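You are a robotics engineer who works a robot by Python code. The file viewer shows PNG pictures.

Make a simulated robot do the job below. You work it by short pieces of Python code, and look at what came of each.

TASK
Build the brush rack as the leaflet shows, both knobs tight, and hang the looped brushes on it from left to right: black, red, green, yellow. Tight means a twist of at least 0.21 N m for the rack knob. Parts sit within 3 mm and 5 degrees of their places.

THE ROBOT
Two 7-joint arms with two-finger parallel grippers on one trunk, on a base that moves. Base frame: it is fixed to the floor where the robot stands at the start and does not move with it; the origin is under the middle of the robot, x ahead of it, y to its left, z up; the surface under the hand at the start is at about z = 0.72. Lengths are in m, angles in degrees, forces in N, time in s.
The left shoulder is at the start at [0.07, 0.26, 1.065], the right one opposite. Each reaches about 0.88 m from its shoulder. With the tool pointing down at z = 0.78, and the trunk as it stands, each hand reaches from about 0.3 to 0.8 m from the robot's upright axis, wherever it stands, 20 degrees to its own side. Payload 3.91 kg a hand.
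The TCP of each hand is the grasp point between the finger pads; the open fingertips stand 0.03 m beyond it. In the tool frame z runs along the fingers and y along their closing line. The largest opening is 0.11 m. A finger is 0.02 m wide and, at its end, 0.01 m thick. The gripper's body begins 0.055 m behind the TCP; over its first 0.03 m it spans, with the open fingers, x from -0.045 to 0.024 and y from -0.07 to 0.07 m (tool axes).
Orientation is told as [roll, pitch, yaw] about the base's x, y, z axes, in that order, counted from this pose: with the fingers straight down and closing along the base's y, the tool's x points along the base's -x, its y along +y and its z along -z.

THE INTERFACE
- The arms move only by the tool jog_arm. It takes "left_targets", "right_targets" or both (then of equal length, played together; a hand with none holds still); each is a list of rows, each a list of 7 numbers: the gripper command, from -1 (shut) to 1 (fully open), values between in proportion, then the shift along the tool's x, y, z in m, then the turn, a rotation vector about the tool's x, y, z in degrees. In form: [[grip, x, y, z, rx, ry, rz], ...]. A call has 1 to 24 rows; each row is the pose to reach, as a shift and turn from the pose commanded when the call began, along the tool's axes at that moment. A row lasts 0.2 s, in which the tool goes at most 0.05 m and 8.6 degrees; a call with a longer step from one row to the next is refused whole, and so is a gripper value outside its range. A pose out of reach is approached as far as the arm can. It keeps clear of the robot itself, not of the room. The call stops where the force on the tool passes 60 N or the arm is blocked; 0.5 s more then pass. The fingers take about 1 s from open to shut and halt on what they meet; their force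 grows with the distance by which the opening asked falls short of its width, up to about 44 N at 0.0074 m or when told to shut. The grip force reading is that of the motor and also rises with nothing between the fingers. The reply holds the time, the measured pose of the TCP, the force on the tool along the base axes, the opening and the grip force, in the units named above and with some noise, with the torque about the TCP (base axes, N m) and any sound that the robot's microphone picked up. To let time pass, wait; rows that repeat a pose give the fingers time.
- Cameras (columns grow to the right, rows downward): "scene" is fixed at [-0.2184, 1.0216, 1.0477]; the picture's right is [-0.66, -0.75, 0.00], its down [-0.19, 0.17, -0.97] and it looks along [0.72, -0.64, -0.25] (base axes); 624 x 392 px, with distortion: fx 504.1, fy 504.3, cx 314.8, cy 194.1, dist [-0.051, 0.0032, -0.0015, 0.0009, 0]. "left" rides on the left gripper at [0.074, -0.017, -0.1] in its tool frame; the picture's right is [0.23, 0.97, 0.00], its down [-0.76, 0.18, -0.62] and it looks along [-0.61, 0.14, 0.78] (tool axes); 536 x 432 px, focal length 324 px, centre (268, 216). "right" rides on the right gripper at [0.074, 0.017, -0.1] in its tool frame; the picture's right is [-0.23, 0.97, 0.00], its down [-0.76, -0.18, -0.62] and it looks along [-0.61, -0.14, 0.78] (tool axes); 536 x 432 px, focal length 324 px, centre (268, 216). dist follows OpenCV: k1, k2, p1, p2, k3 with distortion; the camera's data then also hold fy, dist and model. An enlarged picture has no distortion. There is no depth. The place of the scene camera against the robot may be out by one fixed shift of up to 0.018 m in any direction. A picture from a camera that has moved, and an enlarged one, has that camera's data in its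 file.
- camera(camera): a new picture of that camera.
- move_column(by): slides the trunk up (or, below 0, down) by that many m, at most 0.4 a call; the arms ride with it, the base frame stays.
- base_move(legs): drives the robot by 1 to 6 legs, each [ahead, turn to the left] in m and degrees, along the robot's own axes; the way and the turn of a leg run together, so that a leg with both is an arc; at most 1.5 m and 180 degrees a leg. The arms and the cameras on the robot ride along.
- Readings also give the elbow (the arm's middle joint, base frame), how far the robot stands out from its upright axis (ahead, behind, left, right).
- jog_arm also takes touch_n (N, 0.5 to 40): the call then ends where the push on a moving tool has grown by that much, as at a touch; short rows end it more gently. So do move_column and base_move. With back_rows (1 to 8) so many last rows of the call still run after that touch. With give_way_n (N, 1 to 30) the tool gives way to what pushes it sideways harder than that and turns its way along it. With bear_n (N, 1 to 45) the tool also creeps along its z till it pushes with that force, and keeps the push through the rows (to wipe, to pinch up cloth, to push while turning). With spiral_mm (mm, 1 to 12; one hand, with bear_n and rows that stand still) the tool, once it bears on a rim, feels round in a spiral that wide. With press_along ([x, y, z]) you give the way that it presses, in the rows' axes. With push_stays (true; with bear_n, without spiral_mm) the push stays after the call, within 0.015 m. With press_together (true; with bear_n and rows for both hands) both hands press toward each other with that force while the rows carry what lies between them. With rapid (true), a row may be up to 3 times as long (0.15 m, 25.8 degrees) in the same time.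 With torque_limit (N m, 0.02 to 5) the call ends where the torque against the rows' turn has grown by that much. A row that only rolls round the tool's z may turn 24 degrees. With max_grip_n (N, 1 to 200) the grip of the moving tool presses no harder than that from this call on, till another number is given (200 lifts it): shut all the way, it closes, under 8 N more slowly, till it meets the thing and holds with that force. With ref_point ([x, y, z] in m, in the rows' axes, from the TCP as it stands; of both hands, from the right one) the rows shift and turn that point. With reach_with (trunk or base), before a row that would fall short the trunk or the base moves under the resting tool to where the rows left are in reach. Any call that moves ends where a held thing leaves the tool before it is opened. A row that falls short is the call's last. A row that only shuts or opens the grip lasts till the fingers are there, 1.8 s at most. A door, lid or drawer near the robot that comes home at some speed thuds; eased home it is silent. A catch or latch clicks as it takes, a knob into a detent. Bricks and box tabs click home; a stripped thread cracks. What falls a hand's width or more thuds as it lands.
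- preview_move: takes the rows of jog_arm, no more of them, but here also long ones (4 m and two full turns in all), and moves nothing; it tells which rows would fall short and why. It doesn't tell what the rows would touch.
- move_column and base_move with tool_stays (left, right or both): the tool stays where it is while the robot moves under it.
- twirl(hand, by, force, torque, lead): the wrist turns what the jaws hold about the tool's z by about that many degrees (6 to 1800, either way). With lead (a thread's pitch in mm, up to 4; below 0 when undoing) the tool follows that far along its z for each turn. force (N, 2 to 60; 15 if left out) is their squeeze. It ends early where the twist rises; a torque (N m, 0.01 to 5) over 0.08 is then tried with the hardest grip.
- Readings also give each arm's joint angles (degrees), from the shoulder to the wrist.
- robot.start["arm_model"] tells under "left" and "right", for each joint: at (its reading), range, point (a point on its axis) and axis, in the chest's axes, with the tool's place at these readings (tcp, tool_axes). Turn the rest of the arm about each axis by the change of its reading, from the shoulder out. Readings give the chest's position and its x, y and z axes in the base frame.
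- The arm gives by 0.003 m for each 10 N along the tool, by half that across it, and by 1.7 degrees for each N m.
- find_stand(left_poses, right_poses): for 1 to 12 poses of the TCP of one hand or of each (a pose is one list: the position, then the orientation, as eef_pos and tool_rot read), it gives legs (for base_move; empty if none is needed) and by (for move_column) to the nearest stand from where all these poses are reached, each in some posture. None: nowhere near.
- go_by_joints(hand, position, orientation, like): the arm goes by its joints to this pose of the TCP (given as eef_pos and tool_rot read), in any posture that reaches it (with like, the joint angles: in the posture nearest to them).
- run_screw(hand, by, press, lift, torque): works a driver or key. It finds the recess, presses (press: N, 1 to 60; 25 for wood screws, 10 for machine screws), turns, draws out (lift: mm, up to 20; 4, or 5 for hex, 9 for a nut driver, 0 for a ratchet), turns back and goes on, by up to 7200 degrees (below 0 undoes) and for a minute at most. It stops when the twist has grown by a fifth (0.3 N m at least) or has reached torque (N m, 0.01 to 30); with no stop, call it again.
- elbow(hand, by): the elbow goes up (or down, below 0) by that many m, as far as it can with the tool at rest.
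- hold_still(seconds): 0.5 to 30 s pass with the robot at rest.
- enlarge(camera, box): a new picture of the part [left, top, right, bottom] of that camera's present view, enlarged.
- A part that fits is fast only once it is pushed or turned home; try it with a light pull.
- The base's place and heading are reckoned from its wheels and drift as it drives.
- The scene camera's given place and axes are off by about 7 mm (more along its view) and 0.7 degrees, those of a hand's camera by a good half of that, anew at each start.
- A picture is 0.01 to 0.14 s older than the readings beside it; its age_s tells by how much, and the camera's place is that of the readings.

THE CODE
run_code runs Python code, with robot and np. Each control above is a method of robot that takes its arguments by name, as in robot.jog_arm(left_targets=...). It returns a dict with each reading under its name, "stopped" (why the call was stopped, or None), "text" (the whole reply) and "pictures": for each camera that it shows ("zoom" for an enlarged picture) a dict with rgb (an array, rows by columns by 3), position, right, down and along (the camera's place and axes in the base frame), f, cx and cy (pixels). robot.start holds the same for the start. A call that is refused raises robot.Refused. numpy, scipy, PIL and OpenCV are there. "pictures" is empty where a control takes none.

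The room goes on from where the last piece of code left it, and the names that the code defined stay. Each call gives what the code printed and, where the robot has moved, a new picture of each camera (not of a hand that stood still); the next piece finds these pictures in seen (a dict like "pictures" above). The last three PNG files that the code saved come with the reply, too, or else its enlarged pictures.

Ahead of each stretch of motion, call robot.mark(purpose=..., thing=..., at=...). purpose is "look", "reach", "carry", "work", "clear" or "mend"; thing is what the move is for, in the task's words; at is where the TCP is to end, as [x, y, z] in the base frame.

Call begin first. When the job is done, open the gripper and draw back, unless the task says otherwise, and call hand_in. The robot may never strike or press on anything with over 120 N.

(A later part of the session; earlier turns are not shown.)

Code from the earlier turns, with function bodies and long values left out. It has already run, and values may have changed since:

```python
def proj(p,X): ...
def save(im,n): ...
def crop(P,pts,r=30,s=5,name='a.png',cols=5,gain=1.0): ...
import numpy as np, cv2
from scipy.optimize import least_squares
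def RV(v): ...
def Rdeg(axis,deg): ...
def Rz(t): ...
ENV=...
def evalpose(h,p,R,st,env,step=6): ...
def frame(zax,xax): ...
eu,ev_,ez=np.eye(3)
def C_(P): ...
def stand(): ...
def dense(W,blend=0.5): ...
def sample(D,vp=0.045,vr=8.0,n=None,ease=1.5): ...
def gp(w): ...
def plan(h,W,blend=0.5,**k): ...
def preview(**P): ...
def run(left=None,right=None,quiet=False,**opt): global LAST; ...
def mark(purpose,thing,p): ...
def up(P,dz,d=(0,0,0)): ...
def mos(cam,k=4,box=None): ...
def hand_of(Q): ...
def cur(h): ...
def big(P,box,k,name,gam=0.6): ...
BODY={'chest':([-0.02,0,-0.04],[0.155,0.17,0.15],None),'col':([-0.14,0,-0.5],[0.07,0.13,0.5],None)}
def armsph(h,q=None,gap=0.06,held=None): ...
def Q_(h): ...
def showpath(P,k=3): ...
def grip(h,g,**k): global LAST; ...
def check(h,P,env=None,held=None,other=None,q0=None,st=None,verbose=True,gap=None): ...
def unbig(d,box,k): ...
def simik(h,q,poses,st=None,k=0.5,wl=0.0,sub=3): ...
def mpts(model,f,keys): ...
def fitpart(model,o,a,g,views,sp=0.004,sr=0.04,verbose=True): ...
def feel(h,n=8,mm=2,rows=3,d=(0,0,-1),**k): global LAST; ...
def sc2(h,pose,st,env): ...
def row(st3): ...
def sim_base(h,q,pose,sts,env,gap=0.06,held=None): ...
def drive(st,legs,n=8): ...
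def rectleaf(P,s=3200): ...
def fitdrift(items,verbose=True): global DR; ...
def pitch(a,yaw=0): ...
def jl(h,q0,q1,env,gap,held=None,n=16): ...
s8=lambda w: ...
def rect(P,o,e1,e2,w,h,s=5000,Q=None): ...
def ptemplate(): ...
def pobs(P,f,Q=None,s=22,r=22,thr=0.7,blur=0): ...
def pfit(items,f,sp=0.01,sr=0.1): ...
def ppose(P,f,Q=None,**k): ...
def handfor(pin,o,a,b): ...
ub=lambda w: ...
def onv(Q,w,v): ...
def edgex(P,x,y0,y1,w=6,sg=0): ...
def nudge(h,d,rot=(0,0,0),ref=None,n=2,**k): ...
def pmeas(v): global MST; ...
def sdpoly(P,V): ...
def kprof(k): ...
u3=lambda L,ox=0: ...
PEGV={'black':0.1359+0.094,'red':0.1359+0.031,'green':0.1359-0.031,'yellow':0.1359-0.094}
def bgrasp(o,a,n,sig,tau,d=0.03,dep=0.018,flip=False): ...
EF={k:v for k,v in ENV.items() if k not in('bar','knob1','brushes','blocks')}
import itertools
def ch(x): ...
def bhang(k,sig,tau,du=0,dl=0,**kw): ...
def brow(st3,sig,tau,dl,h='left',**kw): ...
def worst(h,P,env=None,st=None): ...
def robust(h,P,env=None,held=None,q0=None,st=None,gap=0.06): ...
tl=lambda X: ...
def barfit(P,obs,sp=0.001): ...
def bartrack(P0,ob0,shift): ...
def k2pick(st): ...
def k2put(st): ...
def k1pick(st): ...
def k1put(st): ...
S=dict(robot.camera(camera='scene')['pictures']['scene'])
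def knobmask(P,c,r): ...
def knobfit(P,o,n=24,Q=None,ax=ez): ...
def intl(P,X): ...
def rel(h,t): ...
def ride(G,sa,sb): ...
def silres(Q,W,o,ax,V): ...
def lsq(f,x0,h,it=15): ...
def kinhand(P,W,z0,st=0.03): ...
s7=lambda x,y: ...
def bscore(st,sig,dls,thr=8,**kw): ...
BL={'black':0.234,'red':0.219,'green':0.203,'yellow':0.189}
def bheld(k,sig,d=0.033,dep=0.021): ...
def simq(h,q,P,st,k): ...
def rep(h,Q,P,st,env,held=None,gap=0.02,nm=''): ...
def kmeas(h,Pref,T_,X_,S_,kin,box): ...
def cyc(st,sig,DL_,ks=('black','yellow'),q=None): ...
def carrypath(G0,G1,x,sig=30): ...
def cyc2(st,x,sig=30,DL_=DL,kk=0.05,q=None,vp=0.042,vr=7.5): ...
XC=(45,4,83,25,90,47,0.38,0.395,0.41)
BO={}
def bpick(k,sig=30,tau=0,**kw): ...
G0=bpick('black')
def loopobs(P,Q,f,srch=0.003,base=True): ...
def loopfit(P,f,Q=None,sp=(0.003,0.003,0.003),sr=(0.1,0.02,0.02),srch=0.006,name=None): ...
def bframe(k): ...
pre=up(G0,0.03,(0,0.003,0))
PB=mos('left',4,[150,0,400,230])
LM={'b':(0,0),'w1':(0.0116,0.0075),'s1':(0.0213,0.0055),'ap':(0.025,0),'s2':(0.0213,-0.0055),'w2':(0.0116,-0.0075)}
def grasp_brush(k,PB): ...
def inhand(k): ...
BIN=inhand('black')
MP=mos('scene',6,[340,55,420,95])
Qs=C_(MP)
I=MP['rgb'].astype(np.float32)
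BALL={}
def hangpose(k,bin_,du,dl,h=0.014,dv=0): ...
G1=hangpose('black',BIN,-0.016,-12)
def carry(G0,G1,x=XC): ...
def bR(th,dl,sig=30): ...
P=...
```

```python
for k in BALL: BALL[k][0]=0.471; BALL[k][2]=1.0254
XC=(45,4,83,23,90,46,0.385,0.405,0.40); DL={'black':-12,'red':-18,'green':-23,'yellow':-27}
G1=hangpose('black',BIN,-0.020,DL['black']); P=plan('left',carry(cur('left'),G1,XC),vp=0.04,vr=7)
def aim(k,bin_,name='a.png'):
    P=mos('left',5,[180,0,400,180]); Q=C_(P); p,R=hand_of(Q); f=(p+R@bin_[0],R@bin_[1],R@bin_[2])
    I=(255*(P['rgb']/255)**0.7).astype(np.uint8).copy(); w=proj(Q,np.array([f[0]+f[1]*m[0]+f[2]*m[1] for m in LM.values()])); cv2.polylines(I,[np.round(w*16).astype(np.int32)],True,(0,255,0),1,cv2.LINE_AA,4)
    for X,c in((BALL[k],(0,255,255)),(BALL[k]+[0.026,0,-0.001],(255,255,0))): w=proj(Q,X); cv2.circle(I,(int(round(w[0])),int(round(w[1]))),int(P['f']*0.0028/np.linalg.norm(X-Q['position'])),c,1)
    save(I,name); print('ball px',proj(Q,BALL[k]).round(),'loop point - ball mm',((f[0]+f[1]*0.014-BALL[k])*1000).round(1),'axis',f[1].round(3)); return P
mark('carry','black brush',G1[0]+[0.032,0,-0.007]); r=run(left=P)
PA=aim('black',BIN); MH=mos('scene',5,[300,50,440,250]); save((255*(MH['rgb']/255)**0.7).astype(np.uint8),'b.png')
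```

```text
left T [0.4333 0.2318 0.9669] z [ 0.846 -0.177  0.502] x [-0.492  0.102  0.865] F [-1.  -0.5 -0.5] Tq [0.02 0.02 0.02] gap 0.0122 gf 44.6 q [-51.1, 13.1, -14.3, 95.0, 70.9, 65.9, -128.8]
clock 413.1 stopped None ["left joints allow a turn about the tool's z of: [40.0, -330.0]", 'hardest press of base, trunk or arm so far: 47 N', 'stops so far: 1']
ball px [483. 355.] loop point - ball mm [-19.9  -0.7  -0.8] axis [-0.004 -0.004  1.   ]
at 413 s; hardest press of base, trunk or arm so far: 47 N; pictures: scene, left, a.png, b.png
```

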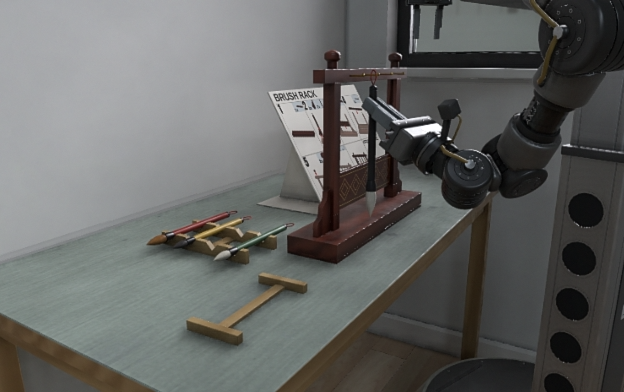

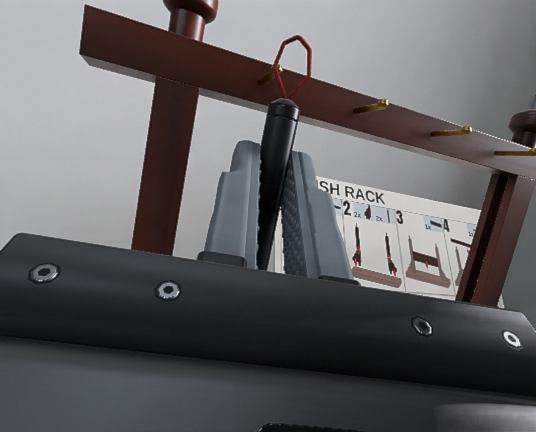

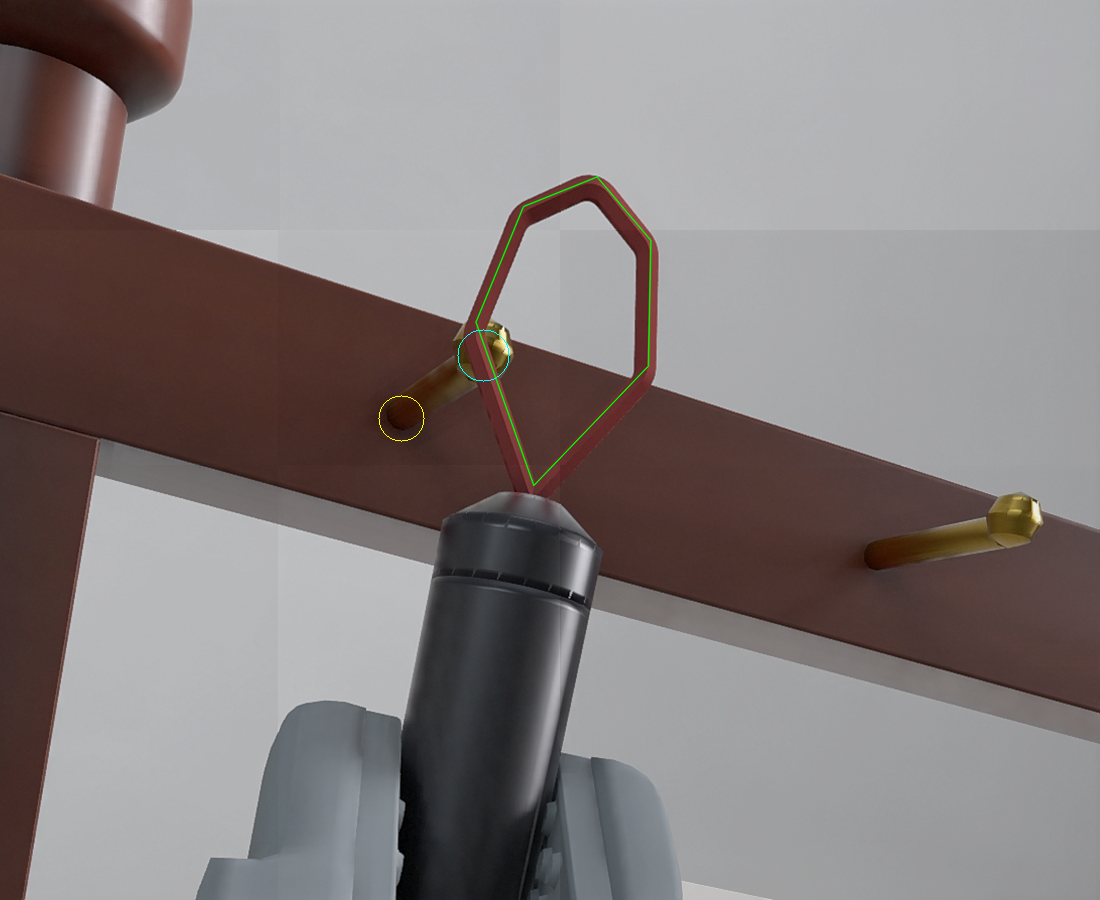

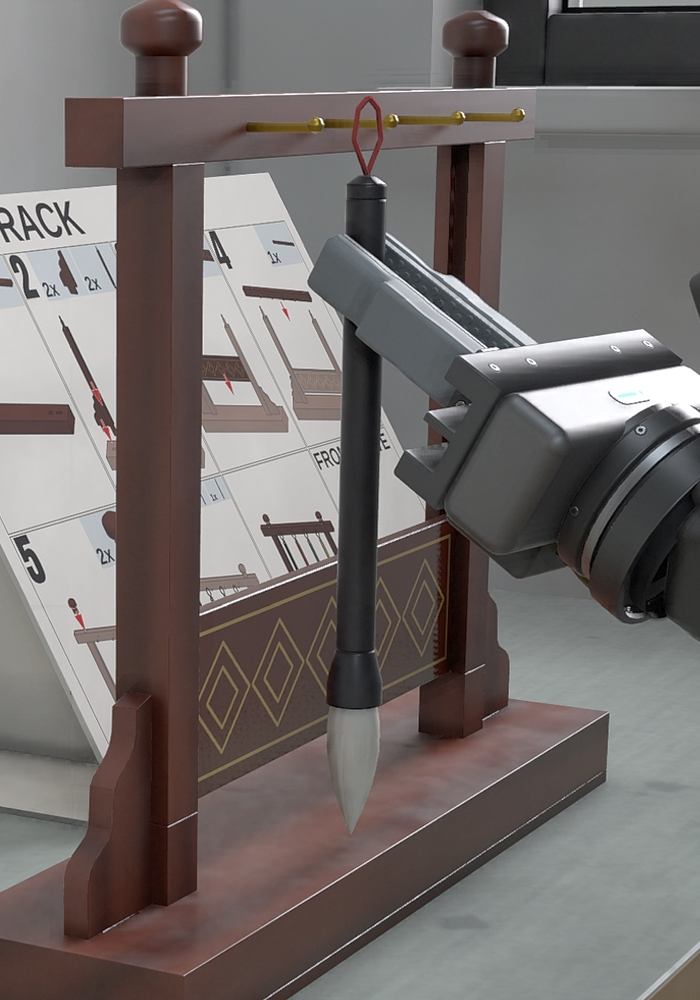

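```python
def thread(k,e,extra=0.001):
    """e: loop's threading point minus ball, as measured"""
    p,R=cur('left'); e=np.array(e,float); o=p-e
    W=[(o+[-0.008,0,0],R,-1),(o+[0.0115,0,-0.0005],R,-1),(o+[0.0115,0,-0.0084-extra],R,-1)]
    P=plan('left',W,blend=[(0.4,0.15),(0.2,0.4)],vp=0.0048,ease=1.0); r=run(left=P,touch_n=2); return r
r=thread('black',[-0.0199,-0.0007,-0.0018])
PA=aim('black',BIN); MH=mos('scene',6,[330,55,410,115]); big(MH,[0,0,480,360],2,'b.png')
```

```text
left T [0.4622 0.2333 0.959 ] z [ 0.847 -0.179  0.501] x [-0.491  0.103  0.865] F [0.3 0.5 0. ] Tq [-0.02 -0.    0.01] gap 0.0122 gf 44.3 q [-47.8, 15.3, -14.6, 94.2, 69.2, 62.7, -130.3]
clock 415.5 stopped None ["left joints allow a turn about the tool's z of: [40.0, -340.0]", 'hardest press of base, trunk or arm so far: 47 N', 'stops so far: 1']
ball px [647. 194.] loop point - ball mm [ 7.7  1.8 -7.8] axis [-0.003 -0.004  1.   ]
at 416 s; hardest press of base, trunk or arm so far: 47 N; pictures: scene, left, a.png, b.png
```

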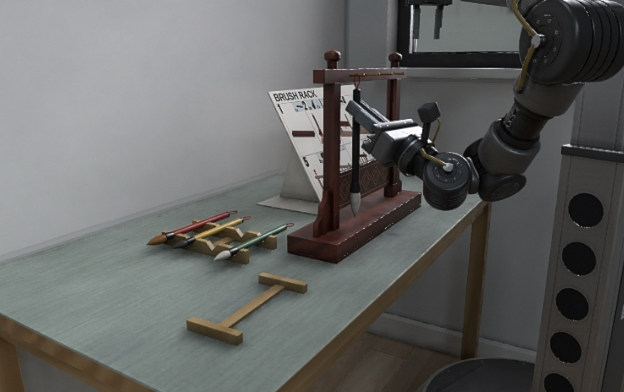

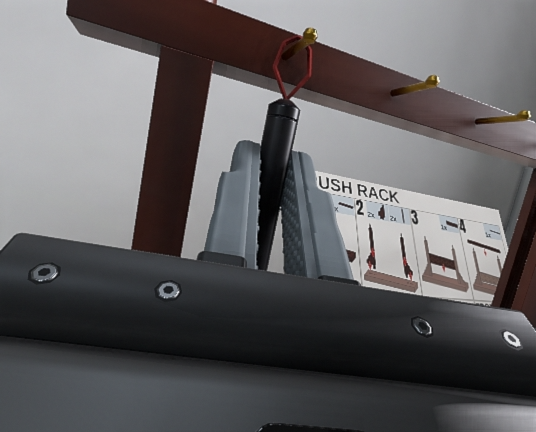

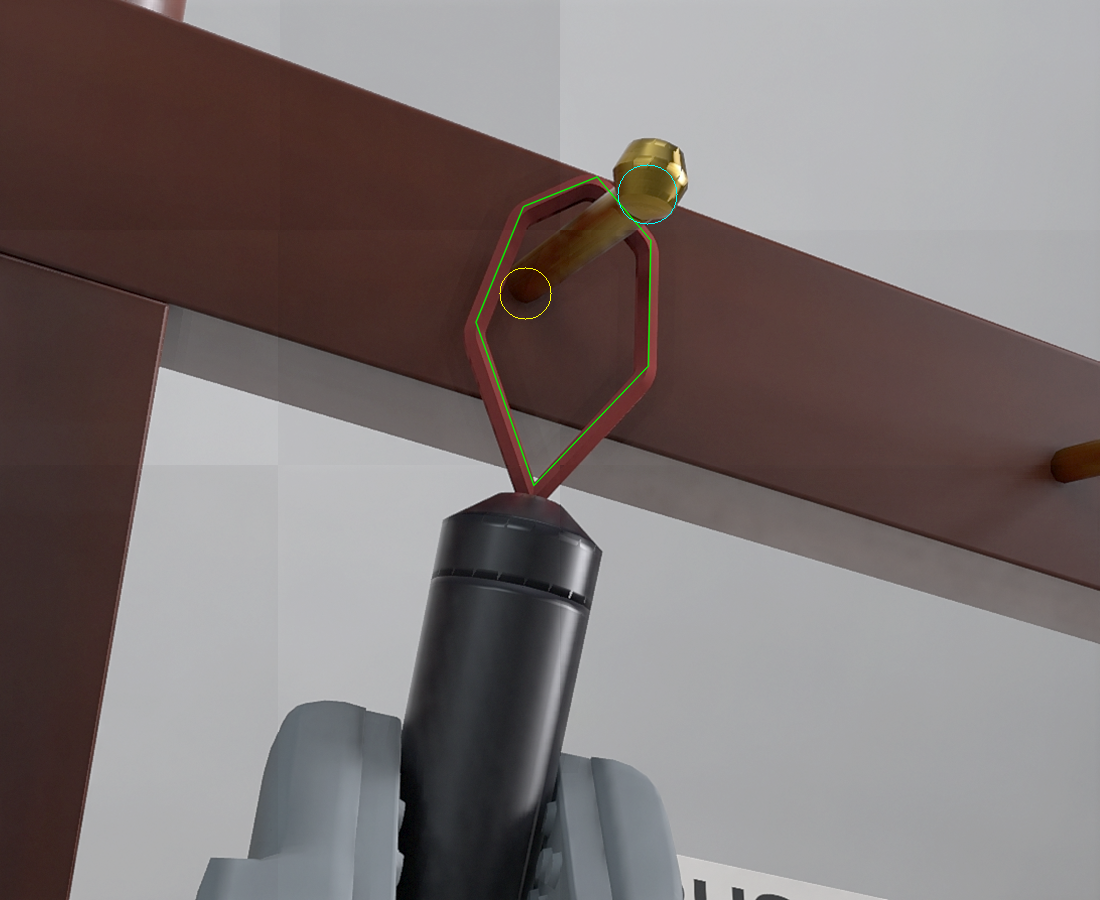

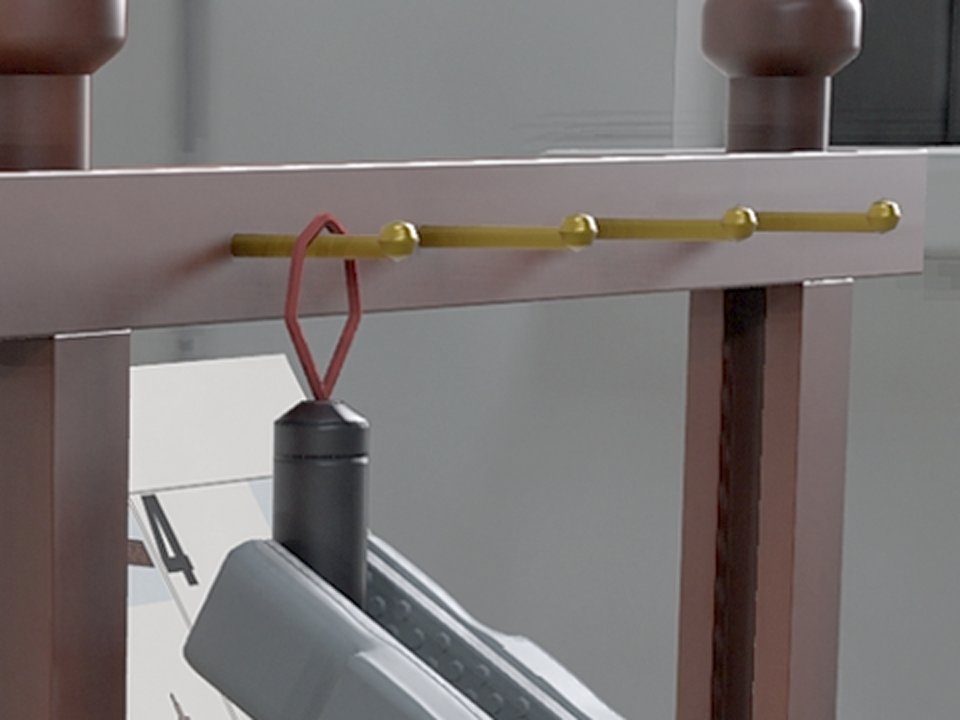

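```python
def hungbox(k): return ([0.4825,BALL[k][1],1.003-BL[k]/2],[0.008,0.008,BL[k]/2+0.001],None)
def backpath(knext,G1,x=XC,g=gp(0.030)):
    th1,y1,th2,y2,th3,y3,v1,v2,u3=x; G0=bpick(knext); zh=G1[1][:,2]*[1,1,0.4]; zh/=np.linalg.norm(zh); b=G1[0]-0.05*zh
    return [(b,G1[1],g),(np.array([u3,max(b[1]+0.05,0.24),0.965]),bR(th3,y3),g),(np.array([0.47,v2,0.975]),bR(th2,y2),g),(np.array([0.60,v1,0.92]),bR(th1,y1),g),(G0[0]+[0,0.012,0.09],G0[1],g),(*up(G0,0.03,(0,0.003,0)),g)]
def tryback(knext,x=XC):
    p,R=cur('left'); g=gp(0.030); P=sample(dense([(p,R,g)]+backpath(knext,(p,R),x),[(0.35,0.5),(.5,.5),(.5,.5),(.5,.5),(.5,.5)]),vp=0.044,vr=7.5)
    Q,d,m=check('left',P)
    for kk in(0.05,1.5): rep('left',simq('left',Q_('left'),P,stand(),kk),P,stand(),ENV,gap=0.03)
    r=preview(left=P); return P
ENV['hung black']=hungbox('black'); P=tryback('red'); showpath(P[:6],1)
```

```text
check left rows 23 end q [  54.   63. -116.   59.  -14.   37. -145.] margin 5 (j6)
   arm [154, 163, 165, 164, 161, 155, 149, 146, 149, 157, 157, 162, 157, 151, 150, 155, 164, 163, 162, 162, 155, 134, 125]
   hand [66, 98, 109, 113, 114, 116, 117, 125, 128, 132, 141, 137, 133, 129, 126, 125, 129, 138, 147, 145, 130, 96, 82]
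   fing [3, 30, 41, 48, 52, 51, 48, 46, 55, 58, 64, 72, 75, 79, 87, 100, 117, 115, 101, 85, 62, 26, 12]
           end [63, 60, -139, 60, 6, 37, -129] mg [14, 33, 2, 46, 7, 4, 39] err 0.000 arm 129 hand 66 rest 40 body 99 maxstep 44.0
           end [51, 63, -108, 58, -20, 36, -150] mg [13, 31, 39, 51, 17, 6, 20] err 0.000 arm 122 hand 66 rest 40 body 92 maxstep 22.0
preview: every row is in reach
[0.449 0.236 0.956] z [ 0.85 -0.18  0.5 ] x [-0.49  0.1   0.87] -0.45
[0.419 0.247 0.951] z [ 0.84 -0.22  0.5 ] x [-0.48  0.13  0.87] -0.45
[0.411 0.259 0.953] z [ 0.8  -0.32  0.5 ] x [-0.46  0.19  0.87] -0.45
[0.407 0.27  0.957] z [ 0.76 -0.42  0.5 ] x [-0.44  0.24  0.87] -0.45
[0.406 0.284 0.961] z [ 0.7  -0.51  0.5 ] x [-0.4   0.29  0.87] -0.45
[0.411 0.303 0.964] z [ 0.63 -0.6   0.49] x [-0.36  0.33  0.87] -0.45
[0.411 0.303 0.964] z [ 0.63 -0.6   0.49] x [-0.36  0.33  0.87] -0.45
at 416 s; hardest press of base, trunk or arm so far: 47 N; pictures: scene
```

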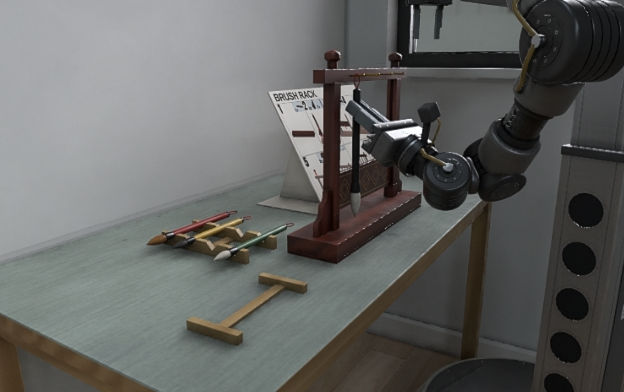

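```python
mark('clear','black brush',P[1][0]); grip('left',gp(0.030))
mark('reach','red brush',bpick('red')[0]); r=run(left=P)
PB=mos('left',4,[150,0,400,230]); fB=loopfit(PB,bframe('red'),sp=(0.003,0.003,0.0004),sr=(0.05,0.002,0.01),name='a.png')
MH=mos('scene',6,[330,55,410,235]); save((255*(MH['rgb']/255)**0.7).astype(np.uint8),'b.png')
```

```text
left T [0.4623 0.2334 0.9589] z [ 0.847 -0.179  0.5  ] x [-0.49   0.102  0.866] F [ 0.3  0.7 -0.3] Tq [ 0.02 -0.02  0.03] gap 0.0302 gf 0.1 q [-47.8, 15.3, -14.5, 94.2, 69.2, 62.7, -130.3]
clock 416.1 stopped None ["left joints allow a turn about the tool's z of: [40.0, -340.0]", 'hardest press of base, trunk or arm so far: 47 N', 'stops so far: 1']
left T [0.7617 0.3031 0.7873] z [-0.001 -0.499 -0.867] x [ 0.005 -0.867  0.499] F [-0.3 -0.7 -0.4] Tq [ 0.03  0.01 -0.03] gap 0.0302 gf 0.0 q [53.7, 62.8, -114.4, 59.2, -15.2, 36.6, -145.4]
clock 421.4 stopped None ["left joints allow a turn about the tool's z of: [40.0, -360.0]", 'hardest press of base, trunk or arm so far: 47 N', 'stops so far: 1']
loop n 22 rms px 1.63 shift mm [-0.36 -0.71  0.33] rot deg [-0.2 -0.   0. ]
at 421 s; hardest press of base, trunk or arm so far: 47 N; pictures: scene, left, a.png, b.png
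```

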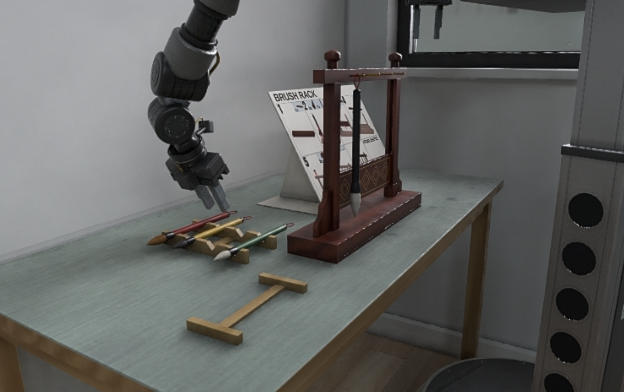

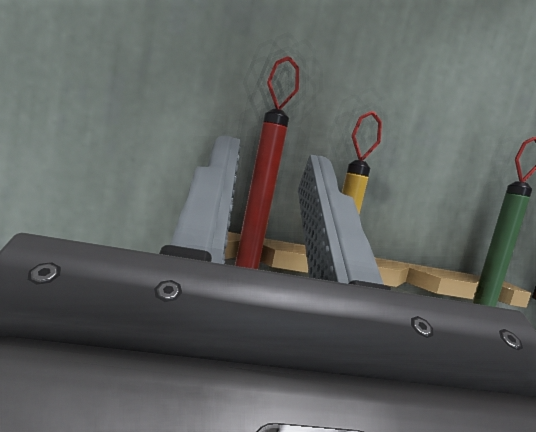

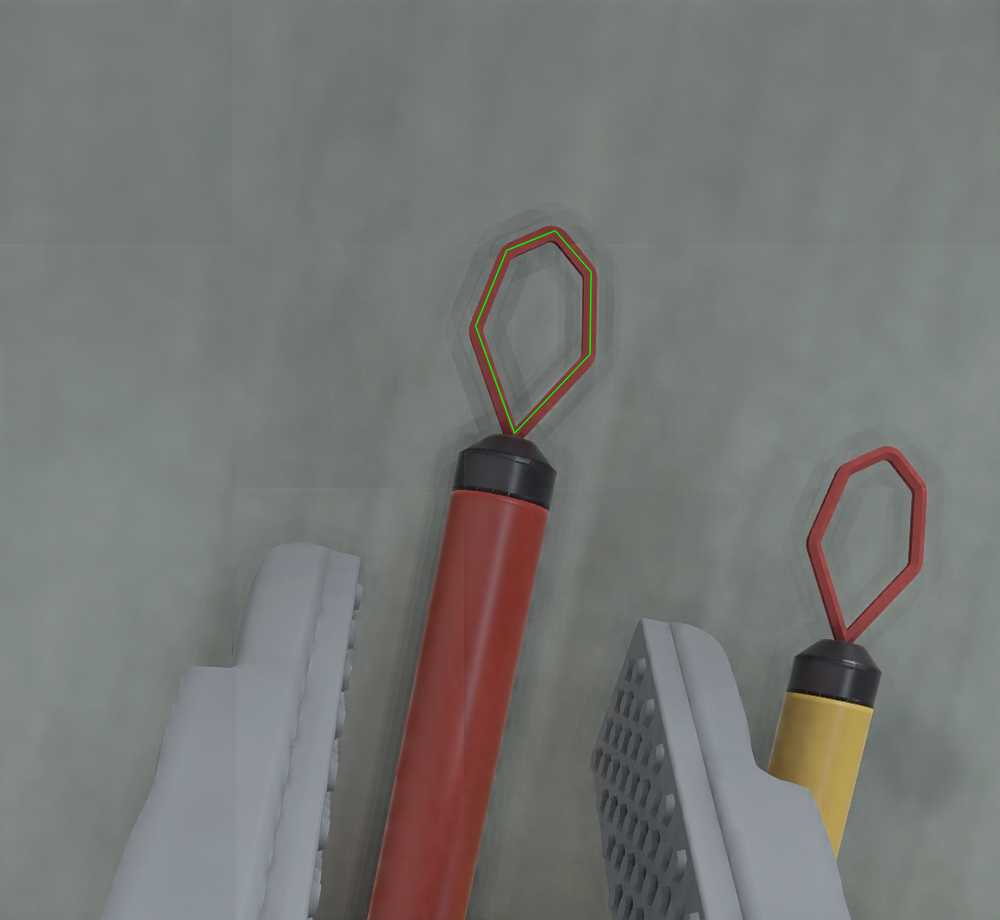

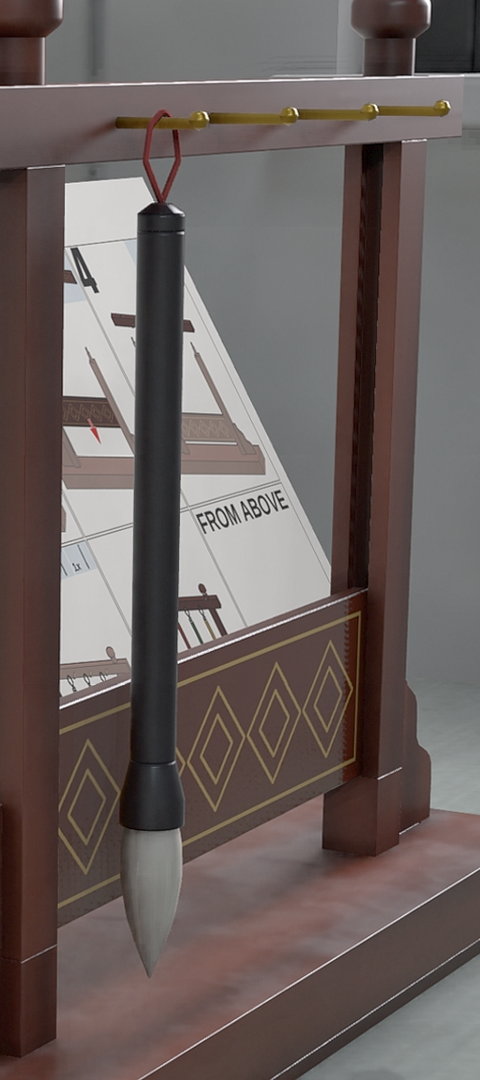

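```python
def nomin(sig,tau,d=0.033,dep=0.021):
    p,R=bgrasp(np.zeros(3),-ev_,-ez,sig,tau,d,dep); return R.T@(-p),R.T@(-ev_),R.T@eu
def hp2(k,sig,tau,loopyaw,du=0.0115,**kw): return hangpose(k,nomin(sig,tau,**kw),du,loopyaw,h=0.02)
st=stand(); print(BODY)
def sc3(pose,st):
    q,m,cl,chh,el=evalpose('left',*pose,st,EF,4)
    if not len(q): return '   none'
    ok=(q[:,6]<0); 
    if not ok.any(): return '  j7wrap'
    q,m,cl=q[ok],m[ok],cl[ok]; i=np.argmax(np.minimum(m,(cl+0.01)*600)); return '%3d/%3d'%(m[i],cl[i]*1000)
for k in('red','green','yellow'):
  for sig in(30,40):
    for c in(0.275,0.32): print(k,sig,c,[(dl,sc3(hp2(k,sig,0,dl),(*st[:3],c))) for dl in(0,-5,-10,-15,-20)])
for k in('red','green','yellow'):
    print('pick',k,[(tau,round(sc2('left',bpick(k,30,tau),st,EF))) for tau in(0,-5,-10,-15,-20)])
```

```text
{'chest': ([-0.02, 0, -0.04], [0.155, 0.17, 0.15], None), 'col': ([-0.14, 0, -0.5], [0.07, 0.13, 0.5], None)}
red 30 0.275 [(0, ' 20/ 43'), (-5, ' 20/ 56'), (-10, ' 19/ 72'), (-15, ' 20/ 89'), (-20, ' 19/ 99')]
red 30 0.32 [(0, ' 17/ 23'), (-5, ' 24/ 30'), (-10, ' 24/ 44'), (-15, ' 23/ 56'), (-20, ' 23/ 72')]
red 40 0.275 [(0, ' 18/ 17'), (-5, ' 22/ 26'), (-10, ' 24/ 36'), (-15, ' 24/ 50'), (-20, ' 23/ 60')]
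red 40 0.32 [(0, '  5/ -2'), (-5, ' 12/  5'), (-10, ' 14/ 14'), (-15, ' 21/ 24'), (-20, ' 24/ 35')]
green 30 0.275 [(0, ' 11/  8'), (-5, ' 15/ 24'), (-10, ' 17/ 44'), (-15, ' 18/ 63'), (-20, ' 19/ 82')]
green 30 0.32 [(0, ' 18/  1'), (-5, ' 21/ 19'), (-10, ' 21/ 33'), (-15, ' 24/ 52'), (-20, ' 25/ 65')]
green 40 0.275 [(0, ' 19/  5'), (-5, ' 19/ 19'), (-10, ' 23/ 33'), (-15, ' 25/ 47'), (-20, ' 25/ 59')]
green 40 0.32 [(0, '  1/-13'), (-5, '  6/ -2'), (-10, ' 11/  9'), (-15, ' 18/ 21'), (-20, ' 24/ 33')]
yellow 30 0.275 [(0, '  0/-36'), (-5, '  1/-17'), (-10, '  5/ -1'), (-15, ' 12/ 12'), (-20, ' 13/ 33')]
yellow 30 0.32 [(0, '  4/-35'), (-5, '  1/-16'), (-10, '  5/ -1'), (-15, ' 12/ 11'), (-20, ' 19/ 23')]
yellow 40 0.275 [(0, ' 17/-19'), (-5, '  1/-10'), (-10, '  5/  1'), (-15, ' 13/ 11'), (-20, ' 19/ 22')]
yellow 40 0.32 [(0, '  8/-29'), (-5, ' 12/-15'), (-10, '  9/ -3'), (-15, ' 13/ 11'), (-20, ' 21/ 20')]
pick red [(0, 30), (-5, 30), (-10, 22), (-15, 14), (-20, -99)]
pick green [(0, 22), (-5, 24), (-10, 26), (-15, 27), (-20, 27)]
pick yellow [(0, 27), (-5, 28), (-10, 28), (-15, 26), (-20, 21)]
at 421 s; hardest press of base, trunk or arm so far: 47 N; pictures: none, as the robot has not moved
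```

```python
def hungyaw(k,yaw0=0,u=0.4825,name=None):
    X=np.array([u,BALL[k][1],1.0246-0.0216]); c=proj(C_(S),X+[0,0,0.012]); P=mos('scene',6,[int(c[0])-12,int(c[1])-13,int(c[0])+12,int(c[1])+13]); Q=C_(P)
    I=cv2.GaussianBlur(P['rgb'].astype(np.float32),(0,0),0.7); red=(I[...,0]-0.5*(I[...,1]+I[...,2]))/(I.sum(-1)/3+25); V=np.array(list(LM.values())); T=np.linspace(0.1,0.9,12)
    Mm=np.vstack([V[i]+T[:,None]*(V[(i+1)%6]-V[i]) for i in range(6)])
    def scv(x):
        b=Rz(np.radians(x[2]))@ev_; w=proj(Q,X+[x[0],0,x[1]]+Mm[:,:1]*ez+Mm[:,1:]*b).astype(np.float32); return cv2.remap(red,w[None,:,0],w[None,:,1],cv2.INTER_CUBIC)[0].mean()
    best=max(itertools.product(np.arange(-0.008,0.0081,0.0005),np.arange(-0.002,0.0041,0.001),np.arange(yaw0-16,yaw0+17,4)),key=scv)
    best=max(itertools.product(best[0]+np.arange(-5,6)*0.0001,best[1]+np.arange(-3,4)*0.0003,best[2]+np.arange(-4,4.1,0.5)),key=scv)
    print(k,'u %.4f dz %.1f mm loop yaw %.1f score %.2f'%(u+best[0],best[1]*1000,best[2],scv(best))); return best,P
hungyaw('black',-10)
def grasp_brush(k,PB,tau=0,g=0.028,**kw):
    f=loopfit(PB,bframe(k),sp=(0.003,0.003,0.0002),sr=(0.02,0.002,0.01)); G=bpick(k,30,tau,**kw); G=(G[0]+(f[0]-BO[k][0])*[1,1,0],G[1])
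    ph,Rh=hand_of(C_(PB)); p,R=cur('left'); G=(G[0]+(p-ph)*[1,1,0],G[1])
    r=run(left=plan('left',[(*G,gp(g))],vp=0.018)); e=(cur('left')[0]-G[0])*1000; print('err',e.round(1))
    if r['stopped'] or abs(e[0])>3 or abs(e[2])>3: return None
    r=grip('left',-1); return inhand(k)
BIN=grasp_brush('red',PB)
def trycarry(k,bin_,dl0,dl1,x=XC):
    G1=hangpose(k,bin_,-0.020,dl0); P=plan('left',carry(cur('left'),G1,x),vp=0.04,vr=7); Q,d,m=check('left',P,held=bheld(k,30),gap=0.013)
    G2=hangpose(k,bin_,0.0115,dl1,h=0.022); P2=sample(dense([(*G1,-1),(*G2,-1)]),n=4)
    for kk in(0.05,1.5): rep('left',simq('left',Q_('left'),P+P2,stand(),kk),P+P2,stand(),ENV,bheld(k,30))
    idx=np.linspace(0,len(P)-1,21).round().astype(int); preview(left=[P[i] for i in idx]+P2[1:]); return P,G1
P,G1=trycarry('red',BIN,-6,0)
```

```text
black u 0.4826 dz 0.0 mm loop yaw -15.0 score 0.69
loop n 22 rms px 1.72 shift mm [-0.25 -0.74  0.07] rot deg [-0.1 -0.   0. ]
left T [0.7612 0.3042 0.7566] z [ 0.003 -0.496 -0.868] x [ 0.003 -0.868  0.496] F [-0.2 -0.4  0. ] Tq [0.03 0.   0.01] gap 0.0284 gf 0.1 q [48.5, 58.5, -113.1, 51.6, -11.5, 39.1, -144.7]
clock 422.5 stopped None ["left joints allow a turn about the tool's z of: [50.0, -360.0]", 'hardest press of base, trunk or arm so far: 47 N', 'stops so far: 1']
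err [ 0.5  2.1 -1.2]
left T [0.762  0.3053 0.7579] z [ 0.002 -0.496 -0.869] x [ 0.002 -0.869  0.496] F [1.1 1.1 1.6] Tq [ 0.04 -0.04  0.01] gap 0.0115 gf 43.8 q [48.6, 58.5, -113.1, 51.4, -11.5, 39.2, -144.7]
clock 423.3 stopped None ["left joints allow a turn about the tool's z of: [50.0, -360.0]", 'hardest press of base, trunk or arm so far: 47 N', 'stops so far: 1']
loop n 22 rms px 2.14 shift mm [-0.25  0.44  0.01] rot deg [ 0.  -0.   0.1]
in hand [30.7 -0.1 38.7] [0.867 0.002 0.498] [ 0.002 -1.     0.001]
check left rows 25 end q [ -48.   10.  -24.   99.   70.   63. -143.] margin 7 (j6)
   arm [110, 136, 152, 157, 160, 163, 164, 154, 149, 152, 159, 166, 163, 163, 157, 153, 156, 165, 176, 183, 187, 187, 186, 184, 183]
   hand [65, 100, 126, 139, 144, 135, 127, 123, 123, 127, 130, 134, 137, 134, 127, 113, 98, 85, 82, 82, 78, 75, 74, 75, 76]
   fing [-5, 29, 61, 84, 103, 119, 120, 104, 92, 83, 78, 68, 61, 51, 42, 31, 36, 32, 28, 29, 30, 29, 31, 34, 36]
   held [-6, 28, 46, 50, 48, 45, 42, 40, 39, 42, 46, 35, 33, 32, 26, 29, 41, 32, 31, 31, 27, 20, 14, 8, 6]
           end [-43, 9, -25, 97, 74, 57, -145] mg [12, 32, 32, 46, 9, 7, 25] err 0.000 arm 110 hand 50 rest -9 body 40 maxstep 25.0
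           end [-44, 6, -20, 98, 67, 60, -148] mg [11, 29, 31, 45, 17, 9, 24] err 0.000 arm 110 hand 50 rest -9 body 42 maxstep 25.0
preview: every row is in reach
at 423 s; hardest press of base, trunk or arm so far: 47 N; pictures: scene, left, 1760_zoom.png, 1761_zoom.png, 1762_zoom.png
```

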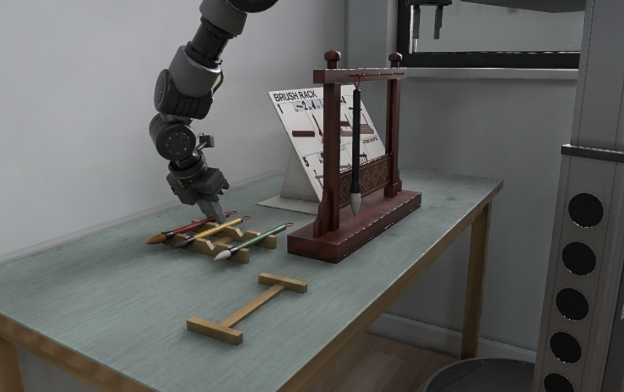

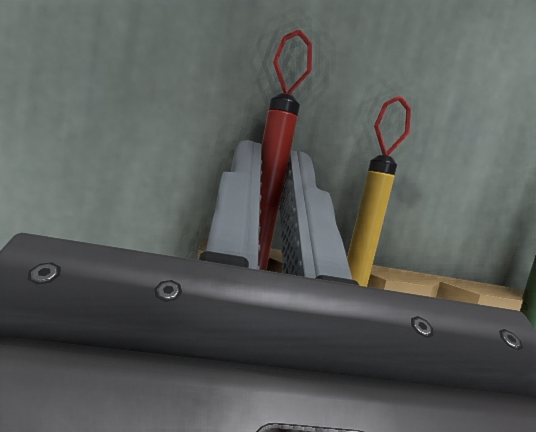

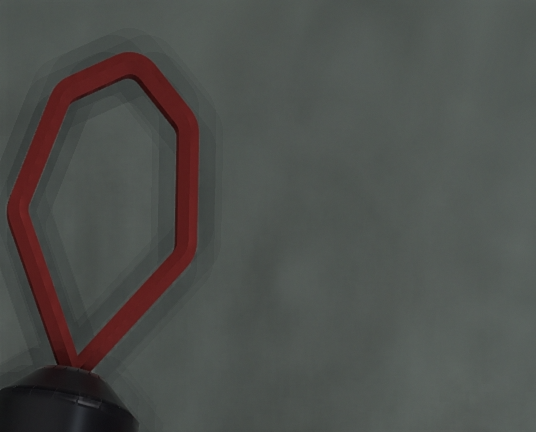

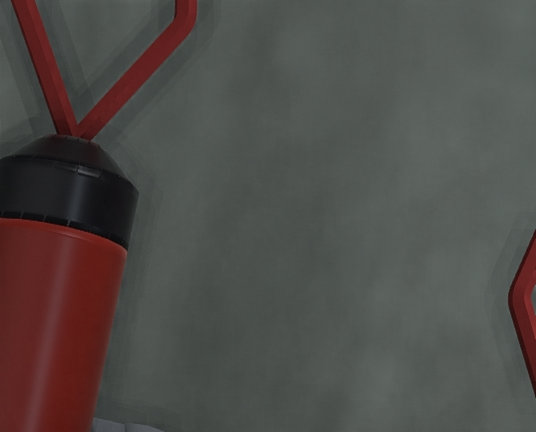

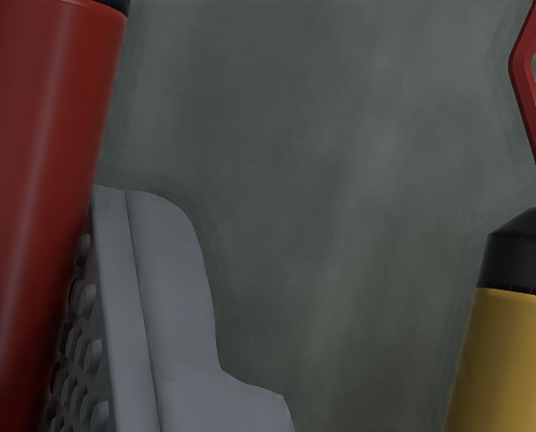

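```python
mark('carry','red brush',G1[0]+[0.032,0,-0.007]); r=run(left=P)
PA=aim('red',BIN)
```

```text
left T [0.4326 0.1692 0.9651] z [ 0.86  -0.092  0.502] x [-0.499  0.059  0.865] F [-0.8  0.2 -0.3] Tq [-0.02  0.03 -0.05] gap 0.0115 gf 43.9 q [-48.2, 9.4, -23.0, 98.6, 69.5, 63.4, -143.2]
clock 429.6 stopped None ["left joints allow a turn about the tool's z of: [30.0, -260.0]", 'hardest press of base, trunk or arm so far: 47 N', 'stops so far: 1']
ball px [519. 349.] loop point - ball mm [-19.8   1.   -0.6] axis [-0.003  0.004  1.   ]
at 430 s; hardest press of base, trunk or arm so far: 47 N; pictures: scene, left, a.png
```

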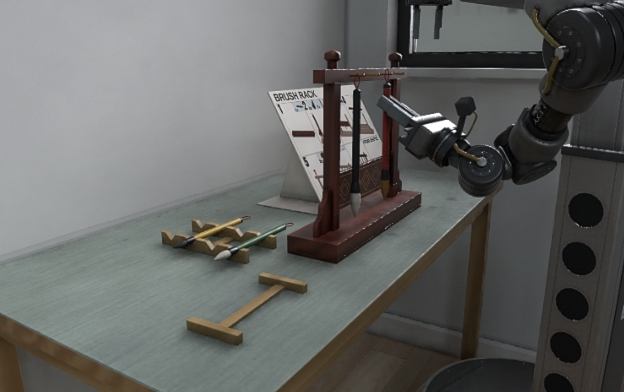

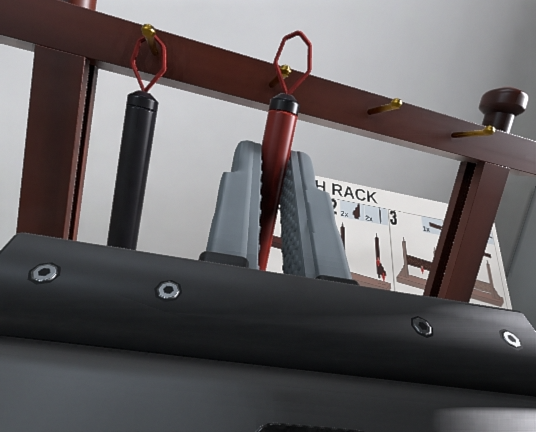

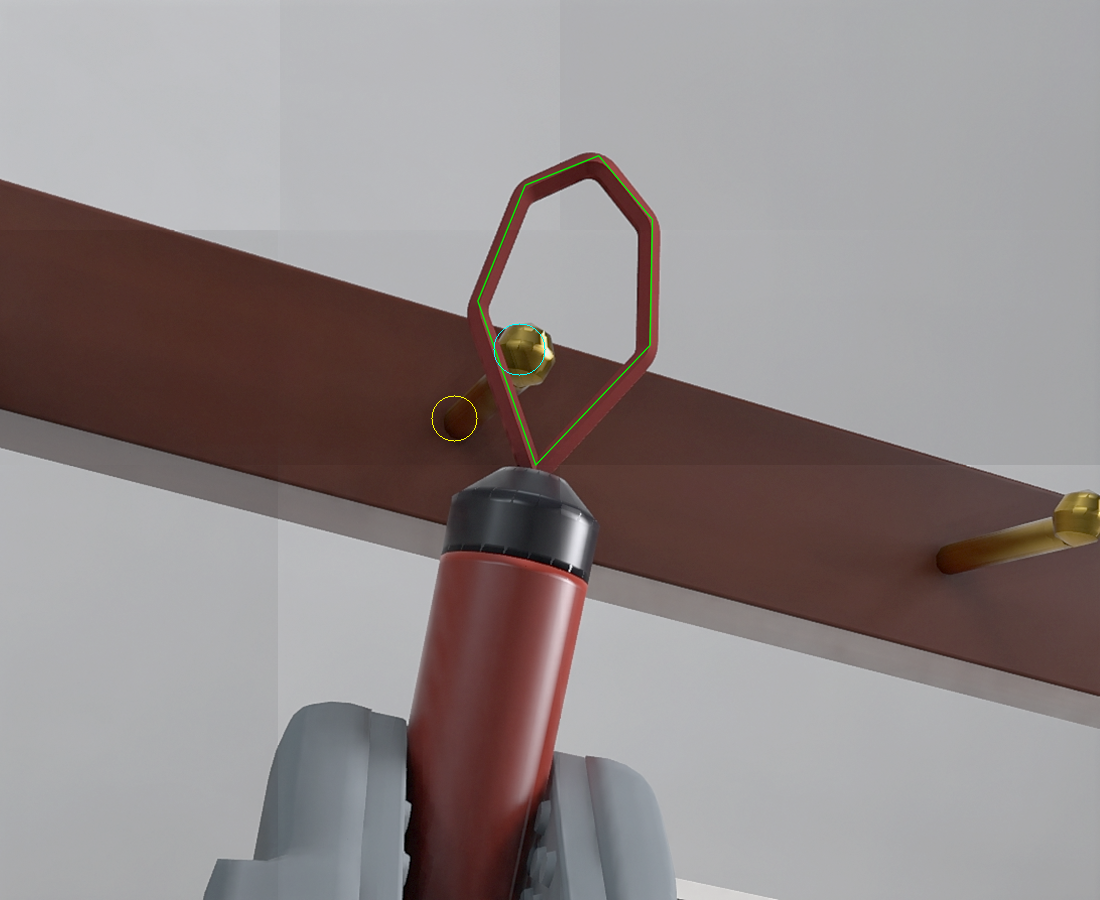

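```python
import inspect
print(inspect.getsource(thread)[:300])
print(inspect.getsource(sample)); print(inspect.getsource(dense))
PA=aim('red',BIN)
p,R=cur('left'); print(p, (R@BIN[2]).round(3), np.degrees(np.arctan2(*( (R@BIN[2])*np.sign((R@BIN[2])[1]) )[[0,1]]*[-1,1])))
print(BIN)
```

```text
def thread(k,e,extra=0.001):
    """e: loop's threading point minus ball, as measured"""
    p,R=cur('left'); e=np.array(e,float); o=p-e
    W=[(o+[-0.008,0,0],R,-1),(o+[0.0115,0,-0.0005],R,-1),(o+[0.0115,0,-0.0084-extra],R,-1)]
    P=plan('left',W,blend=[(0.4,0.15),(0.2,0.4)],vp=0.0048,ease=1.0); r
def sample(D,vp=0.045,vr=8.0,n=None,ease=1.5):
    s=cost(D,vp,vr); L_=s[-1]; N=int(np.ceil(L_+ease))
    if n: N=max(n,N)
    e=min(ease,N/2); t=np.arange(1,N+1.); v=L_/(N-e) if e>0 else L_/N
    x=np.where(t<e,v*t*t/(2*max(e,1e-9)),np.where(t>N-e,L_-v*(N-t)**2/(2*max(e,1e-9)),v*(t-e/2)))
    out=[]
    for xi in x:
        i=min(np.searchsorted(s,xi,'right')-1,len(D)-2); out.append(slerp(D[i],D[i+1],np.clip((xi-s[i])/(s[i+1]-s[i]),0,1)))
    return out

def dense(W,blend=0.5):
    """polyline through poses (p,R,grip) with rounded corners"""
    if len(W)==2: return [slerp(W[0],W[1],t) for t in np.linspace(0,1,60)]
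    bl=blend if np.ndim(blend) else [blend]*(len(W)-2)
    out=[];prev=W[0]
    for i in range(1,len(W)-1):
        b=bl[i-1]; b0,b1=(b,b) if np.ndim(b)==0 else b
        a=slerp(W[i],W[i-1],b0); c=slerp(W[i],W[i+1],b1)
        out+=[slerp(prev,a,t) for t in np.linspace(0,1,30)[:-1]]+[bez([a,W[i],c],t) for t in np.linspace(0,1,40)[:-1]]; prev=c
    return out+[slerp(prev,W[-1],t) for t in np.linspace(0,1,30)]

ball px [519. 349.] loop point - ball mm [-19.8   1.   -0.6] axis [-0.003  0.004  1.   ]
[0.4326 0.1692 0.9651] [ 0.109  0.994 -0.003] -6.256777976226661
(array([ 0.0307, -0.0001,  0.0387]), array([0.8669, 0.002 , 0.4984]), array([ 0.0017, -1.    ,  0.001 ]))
at 430 s; hardest press of base, trunk or arm so far: 47 N; pictures: a.png
```

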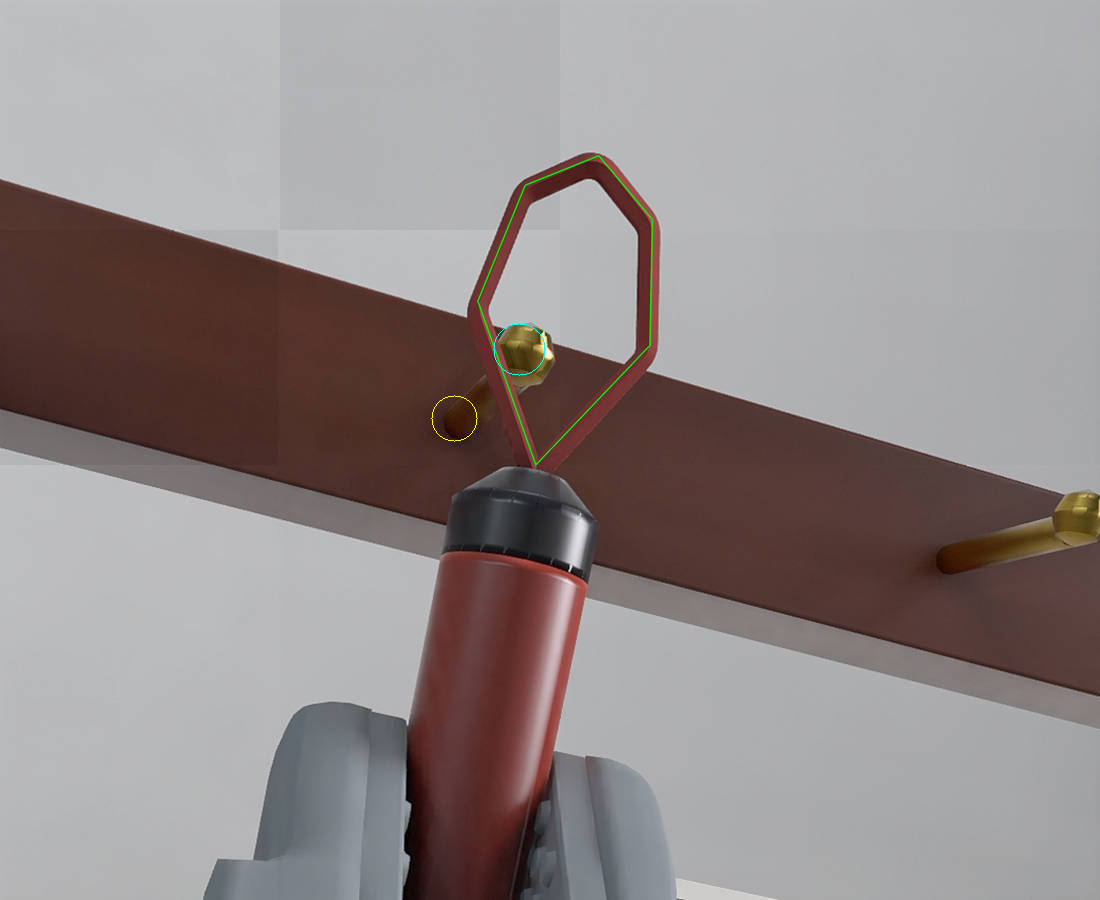

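```python
def loopyaw(bin_,R=None):
    R=cur('left')[1] if R is None else R; b=R@bin_[2]; b=b*np.sign(b[1]); return np.degrees(np.arctan2(-b[0],b[1]))
def thread2(k,bin_,e,yaw1=0.0,extra=0.001,go=True):
    p,R=cur('left'); l=bin_[0]+bin_[1]*0.014; B=p+R@l-np.array(e,float); dy=yaw1-loopyaw(bin_,R)
    def W_(off,f):
        Rn=Rz(np.radians(dy*f))@R; return (B+np.array(off)-Rn@l,Rn,-1)
    W=[W_([-0.008,0,0],0.4),W_([0.0115,0,-0.0005],1),W_([0.0115,0,-0.0084-extra],1)]
    P=plan('left',W,blend=[(0.4,0.15),(0.2,0.4)],vp=0.0048,ease=1.0)
    print('turn %.1f rows %d'%(dy,len(P)))
    r=preview(left=P)
    if not go: return P
    return run(left=P,touch_n=2)
P=thread2('red',BIN,(-0.0198,0.0013,-0.0006),go=False)
Q,d,m=check('left',P,held=bheld('red',30),gap=0.013)
```

```text
turn 6.3 rows 10
preview: every row is in reach
check left rows 10 end q [ -44.    6.  -20.   97.   67.   60. -147.] margin 15 (j5)
   arm [181, 178, 176, 174, 171, 168, 166, 162, 158, 156]
   hand [74, 71, 67, 64, 60, 57, 53, 51, 51, 51]
   fing [35, 33, 32, 32, 31, 31, 30, 31, 31, 31]
   held [4, 0, -4, -9, -12, -12, -12, -13, -9, -7]
at 430 s; hardest press of base, trunk or arm so far: 47 N; pictures: scene
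```

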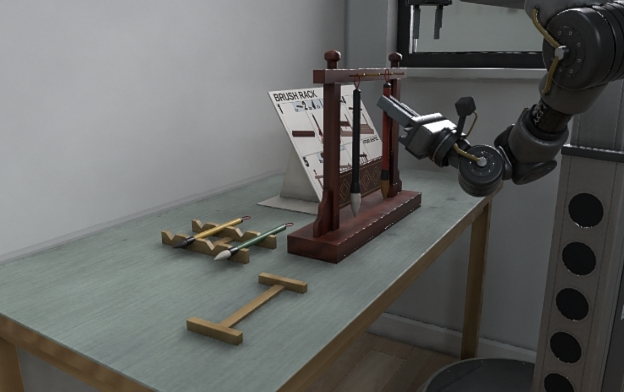

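```python
mark('carry','red brush',P[-1][0])
r=run(left=P,touch_n=2)
PA=aim('red',BIN); print('loop yaw',loopyaw(BIN))
b,PS=hungyaw('red',0); save(PS['rgb'],'b.png')
```

```text
left T [0.4628 0.1673 0.957 ] z [ 0.865 -0.     0.502] x [-0.502  0.002  0.865] F [-0.9  0.6  1.4] Tq [ 0.02 -0.04 -0.03] gap 0.0115 gf 43.9 q [-43.7, 7.2, -21.9, 97.5, 69.9, 59.1, -146.3]
clock 432.3 stopped stopped in row 10 (left hand): the force on the tool changed by as much as was asked; the commanded pose now lies on the row's line, as far along as the tool got ["left joints allow a turn about the tool's z of: [30.0, -210.0]", 'hardest press of base, trunk or arm so far: 47 N', 'stops so far: 1', "stopped in row 10 (left hand): the force on the tool changed by as much as was asked; the commanded pose now lies on the row's line, as far along as the tool got"]
ball px [635. 132.] loop point - ball mm [ 9.9  1.1 -9.2] axis [-0.004 -0.     1.   ]
loop yaw -0.05453427882769049
red u 0.4839 dz -0.3 mm loop yaw -1.0 score 0.67
at 432 s; hardest press of base, trunk or arm so far: 47 N; pictures: scene, left, a.png, b.png
```

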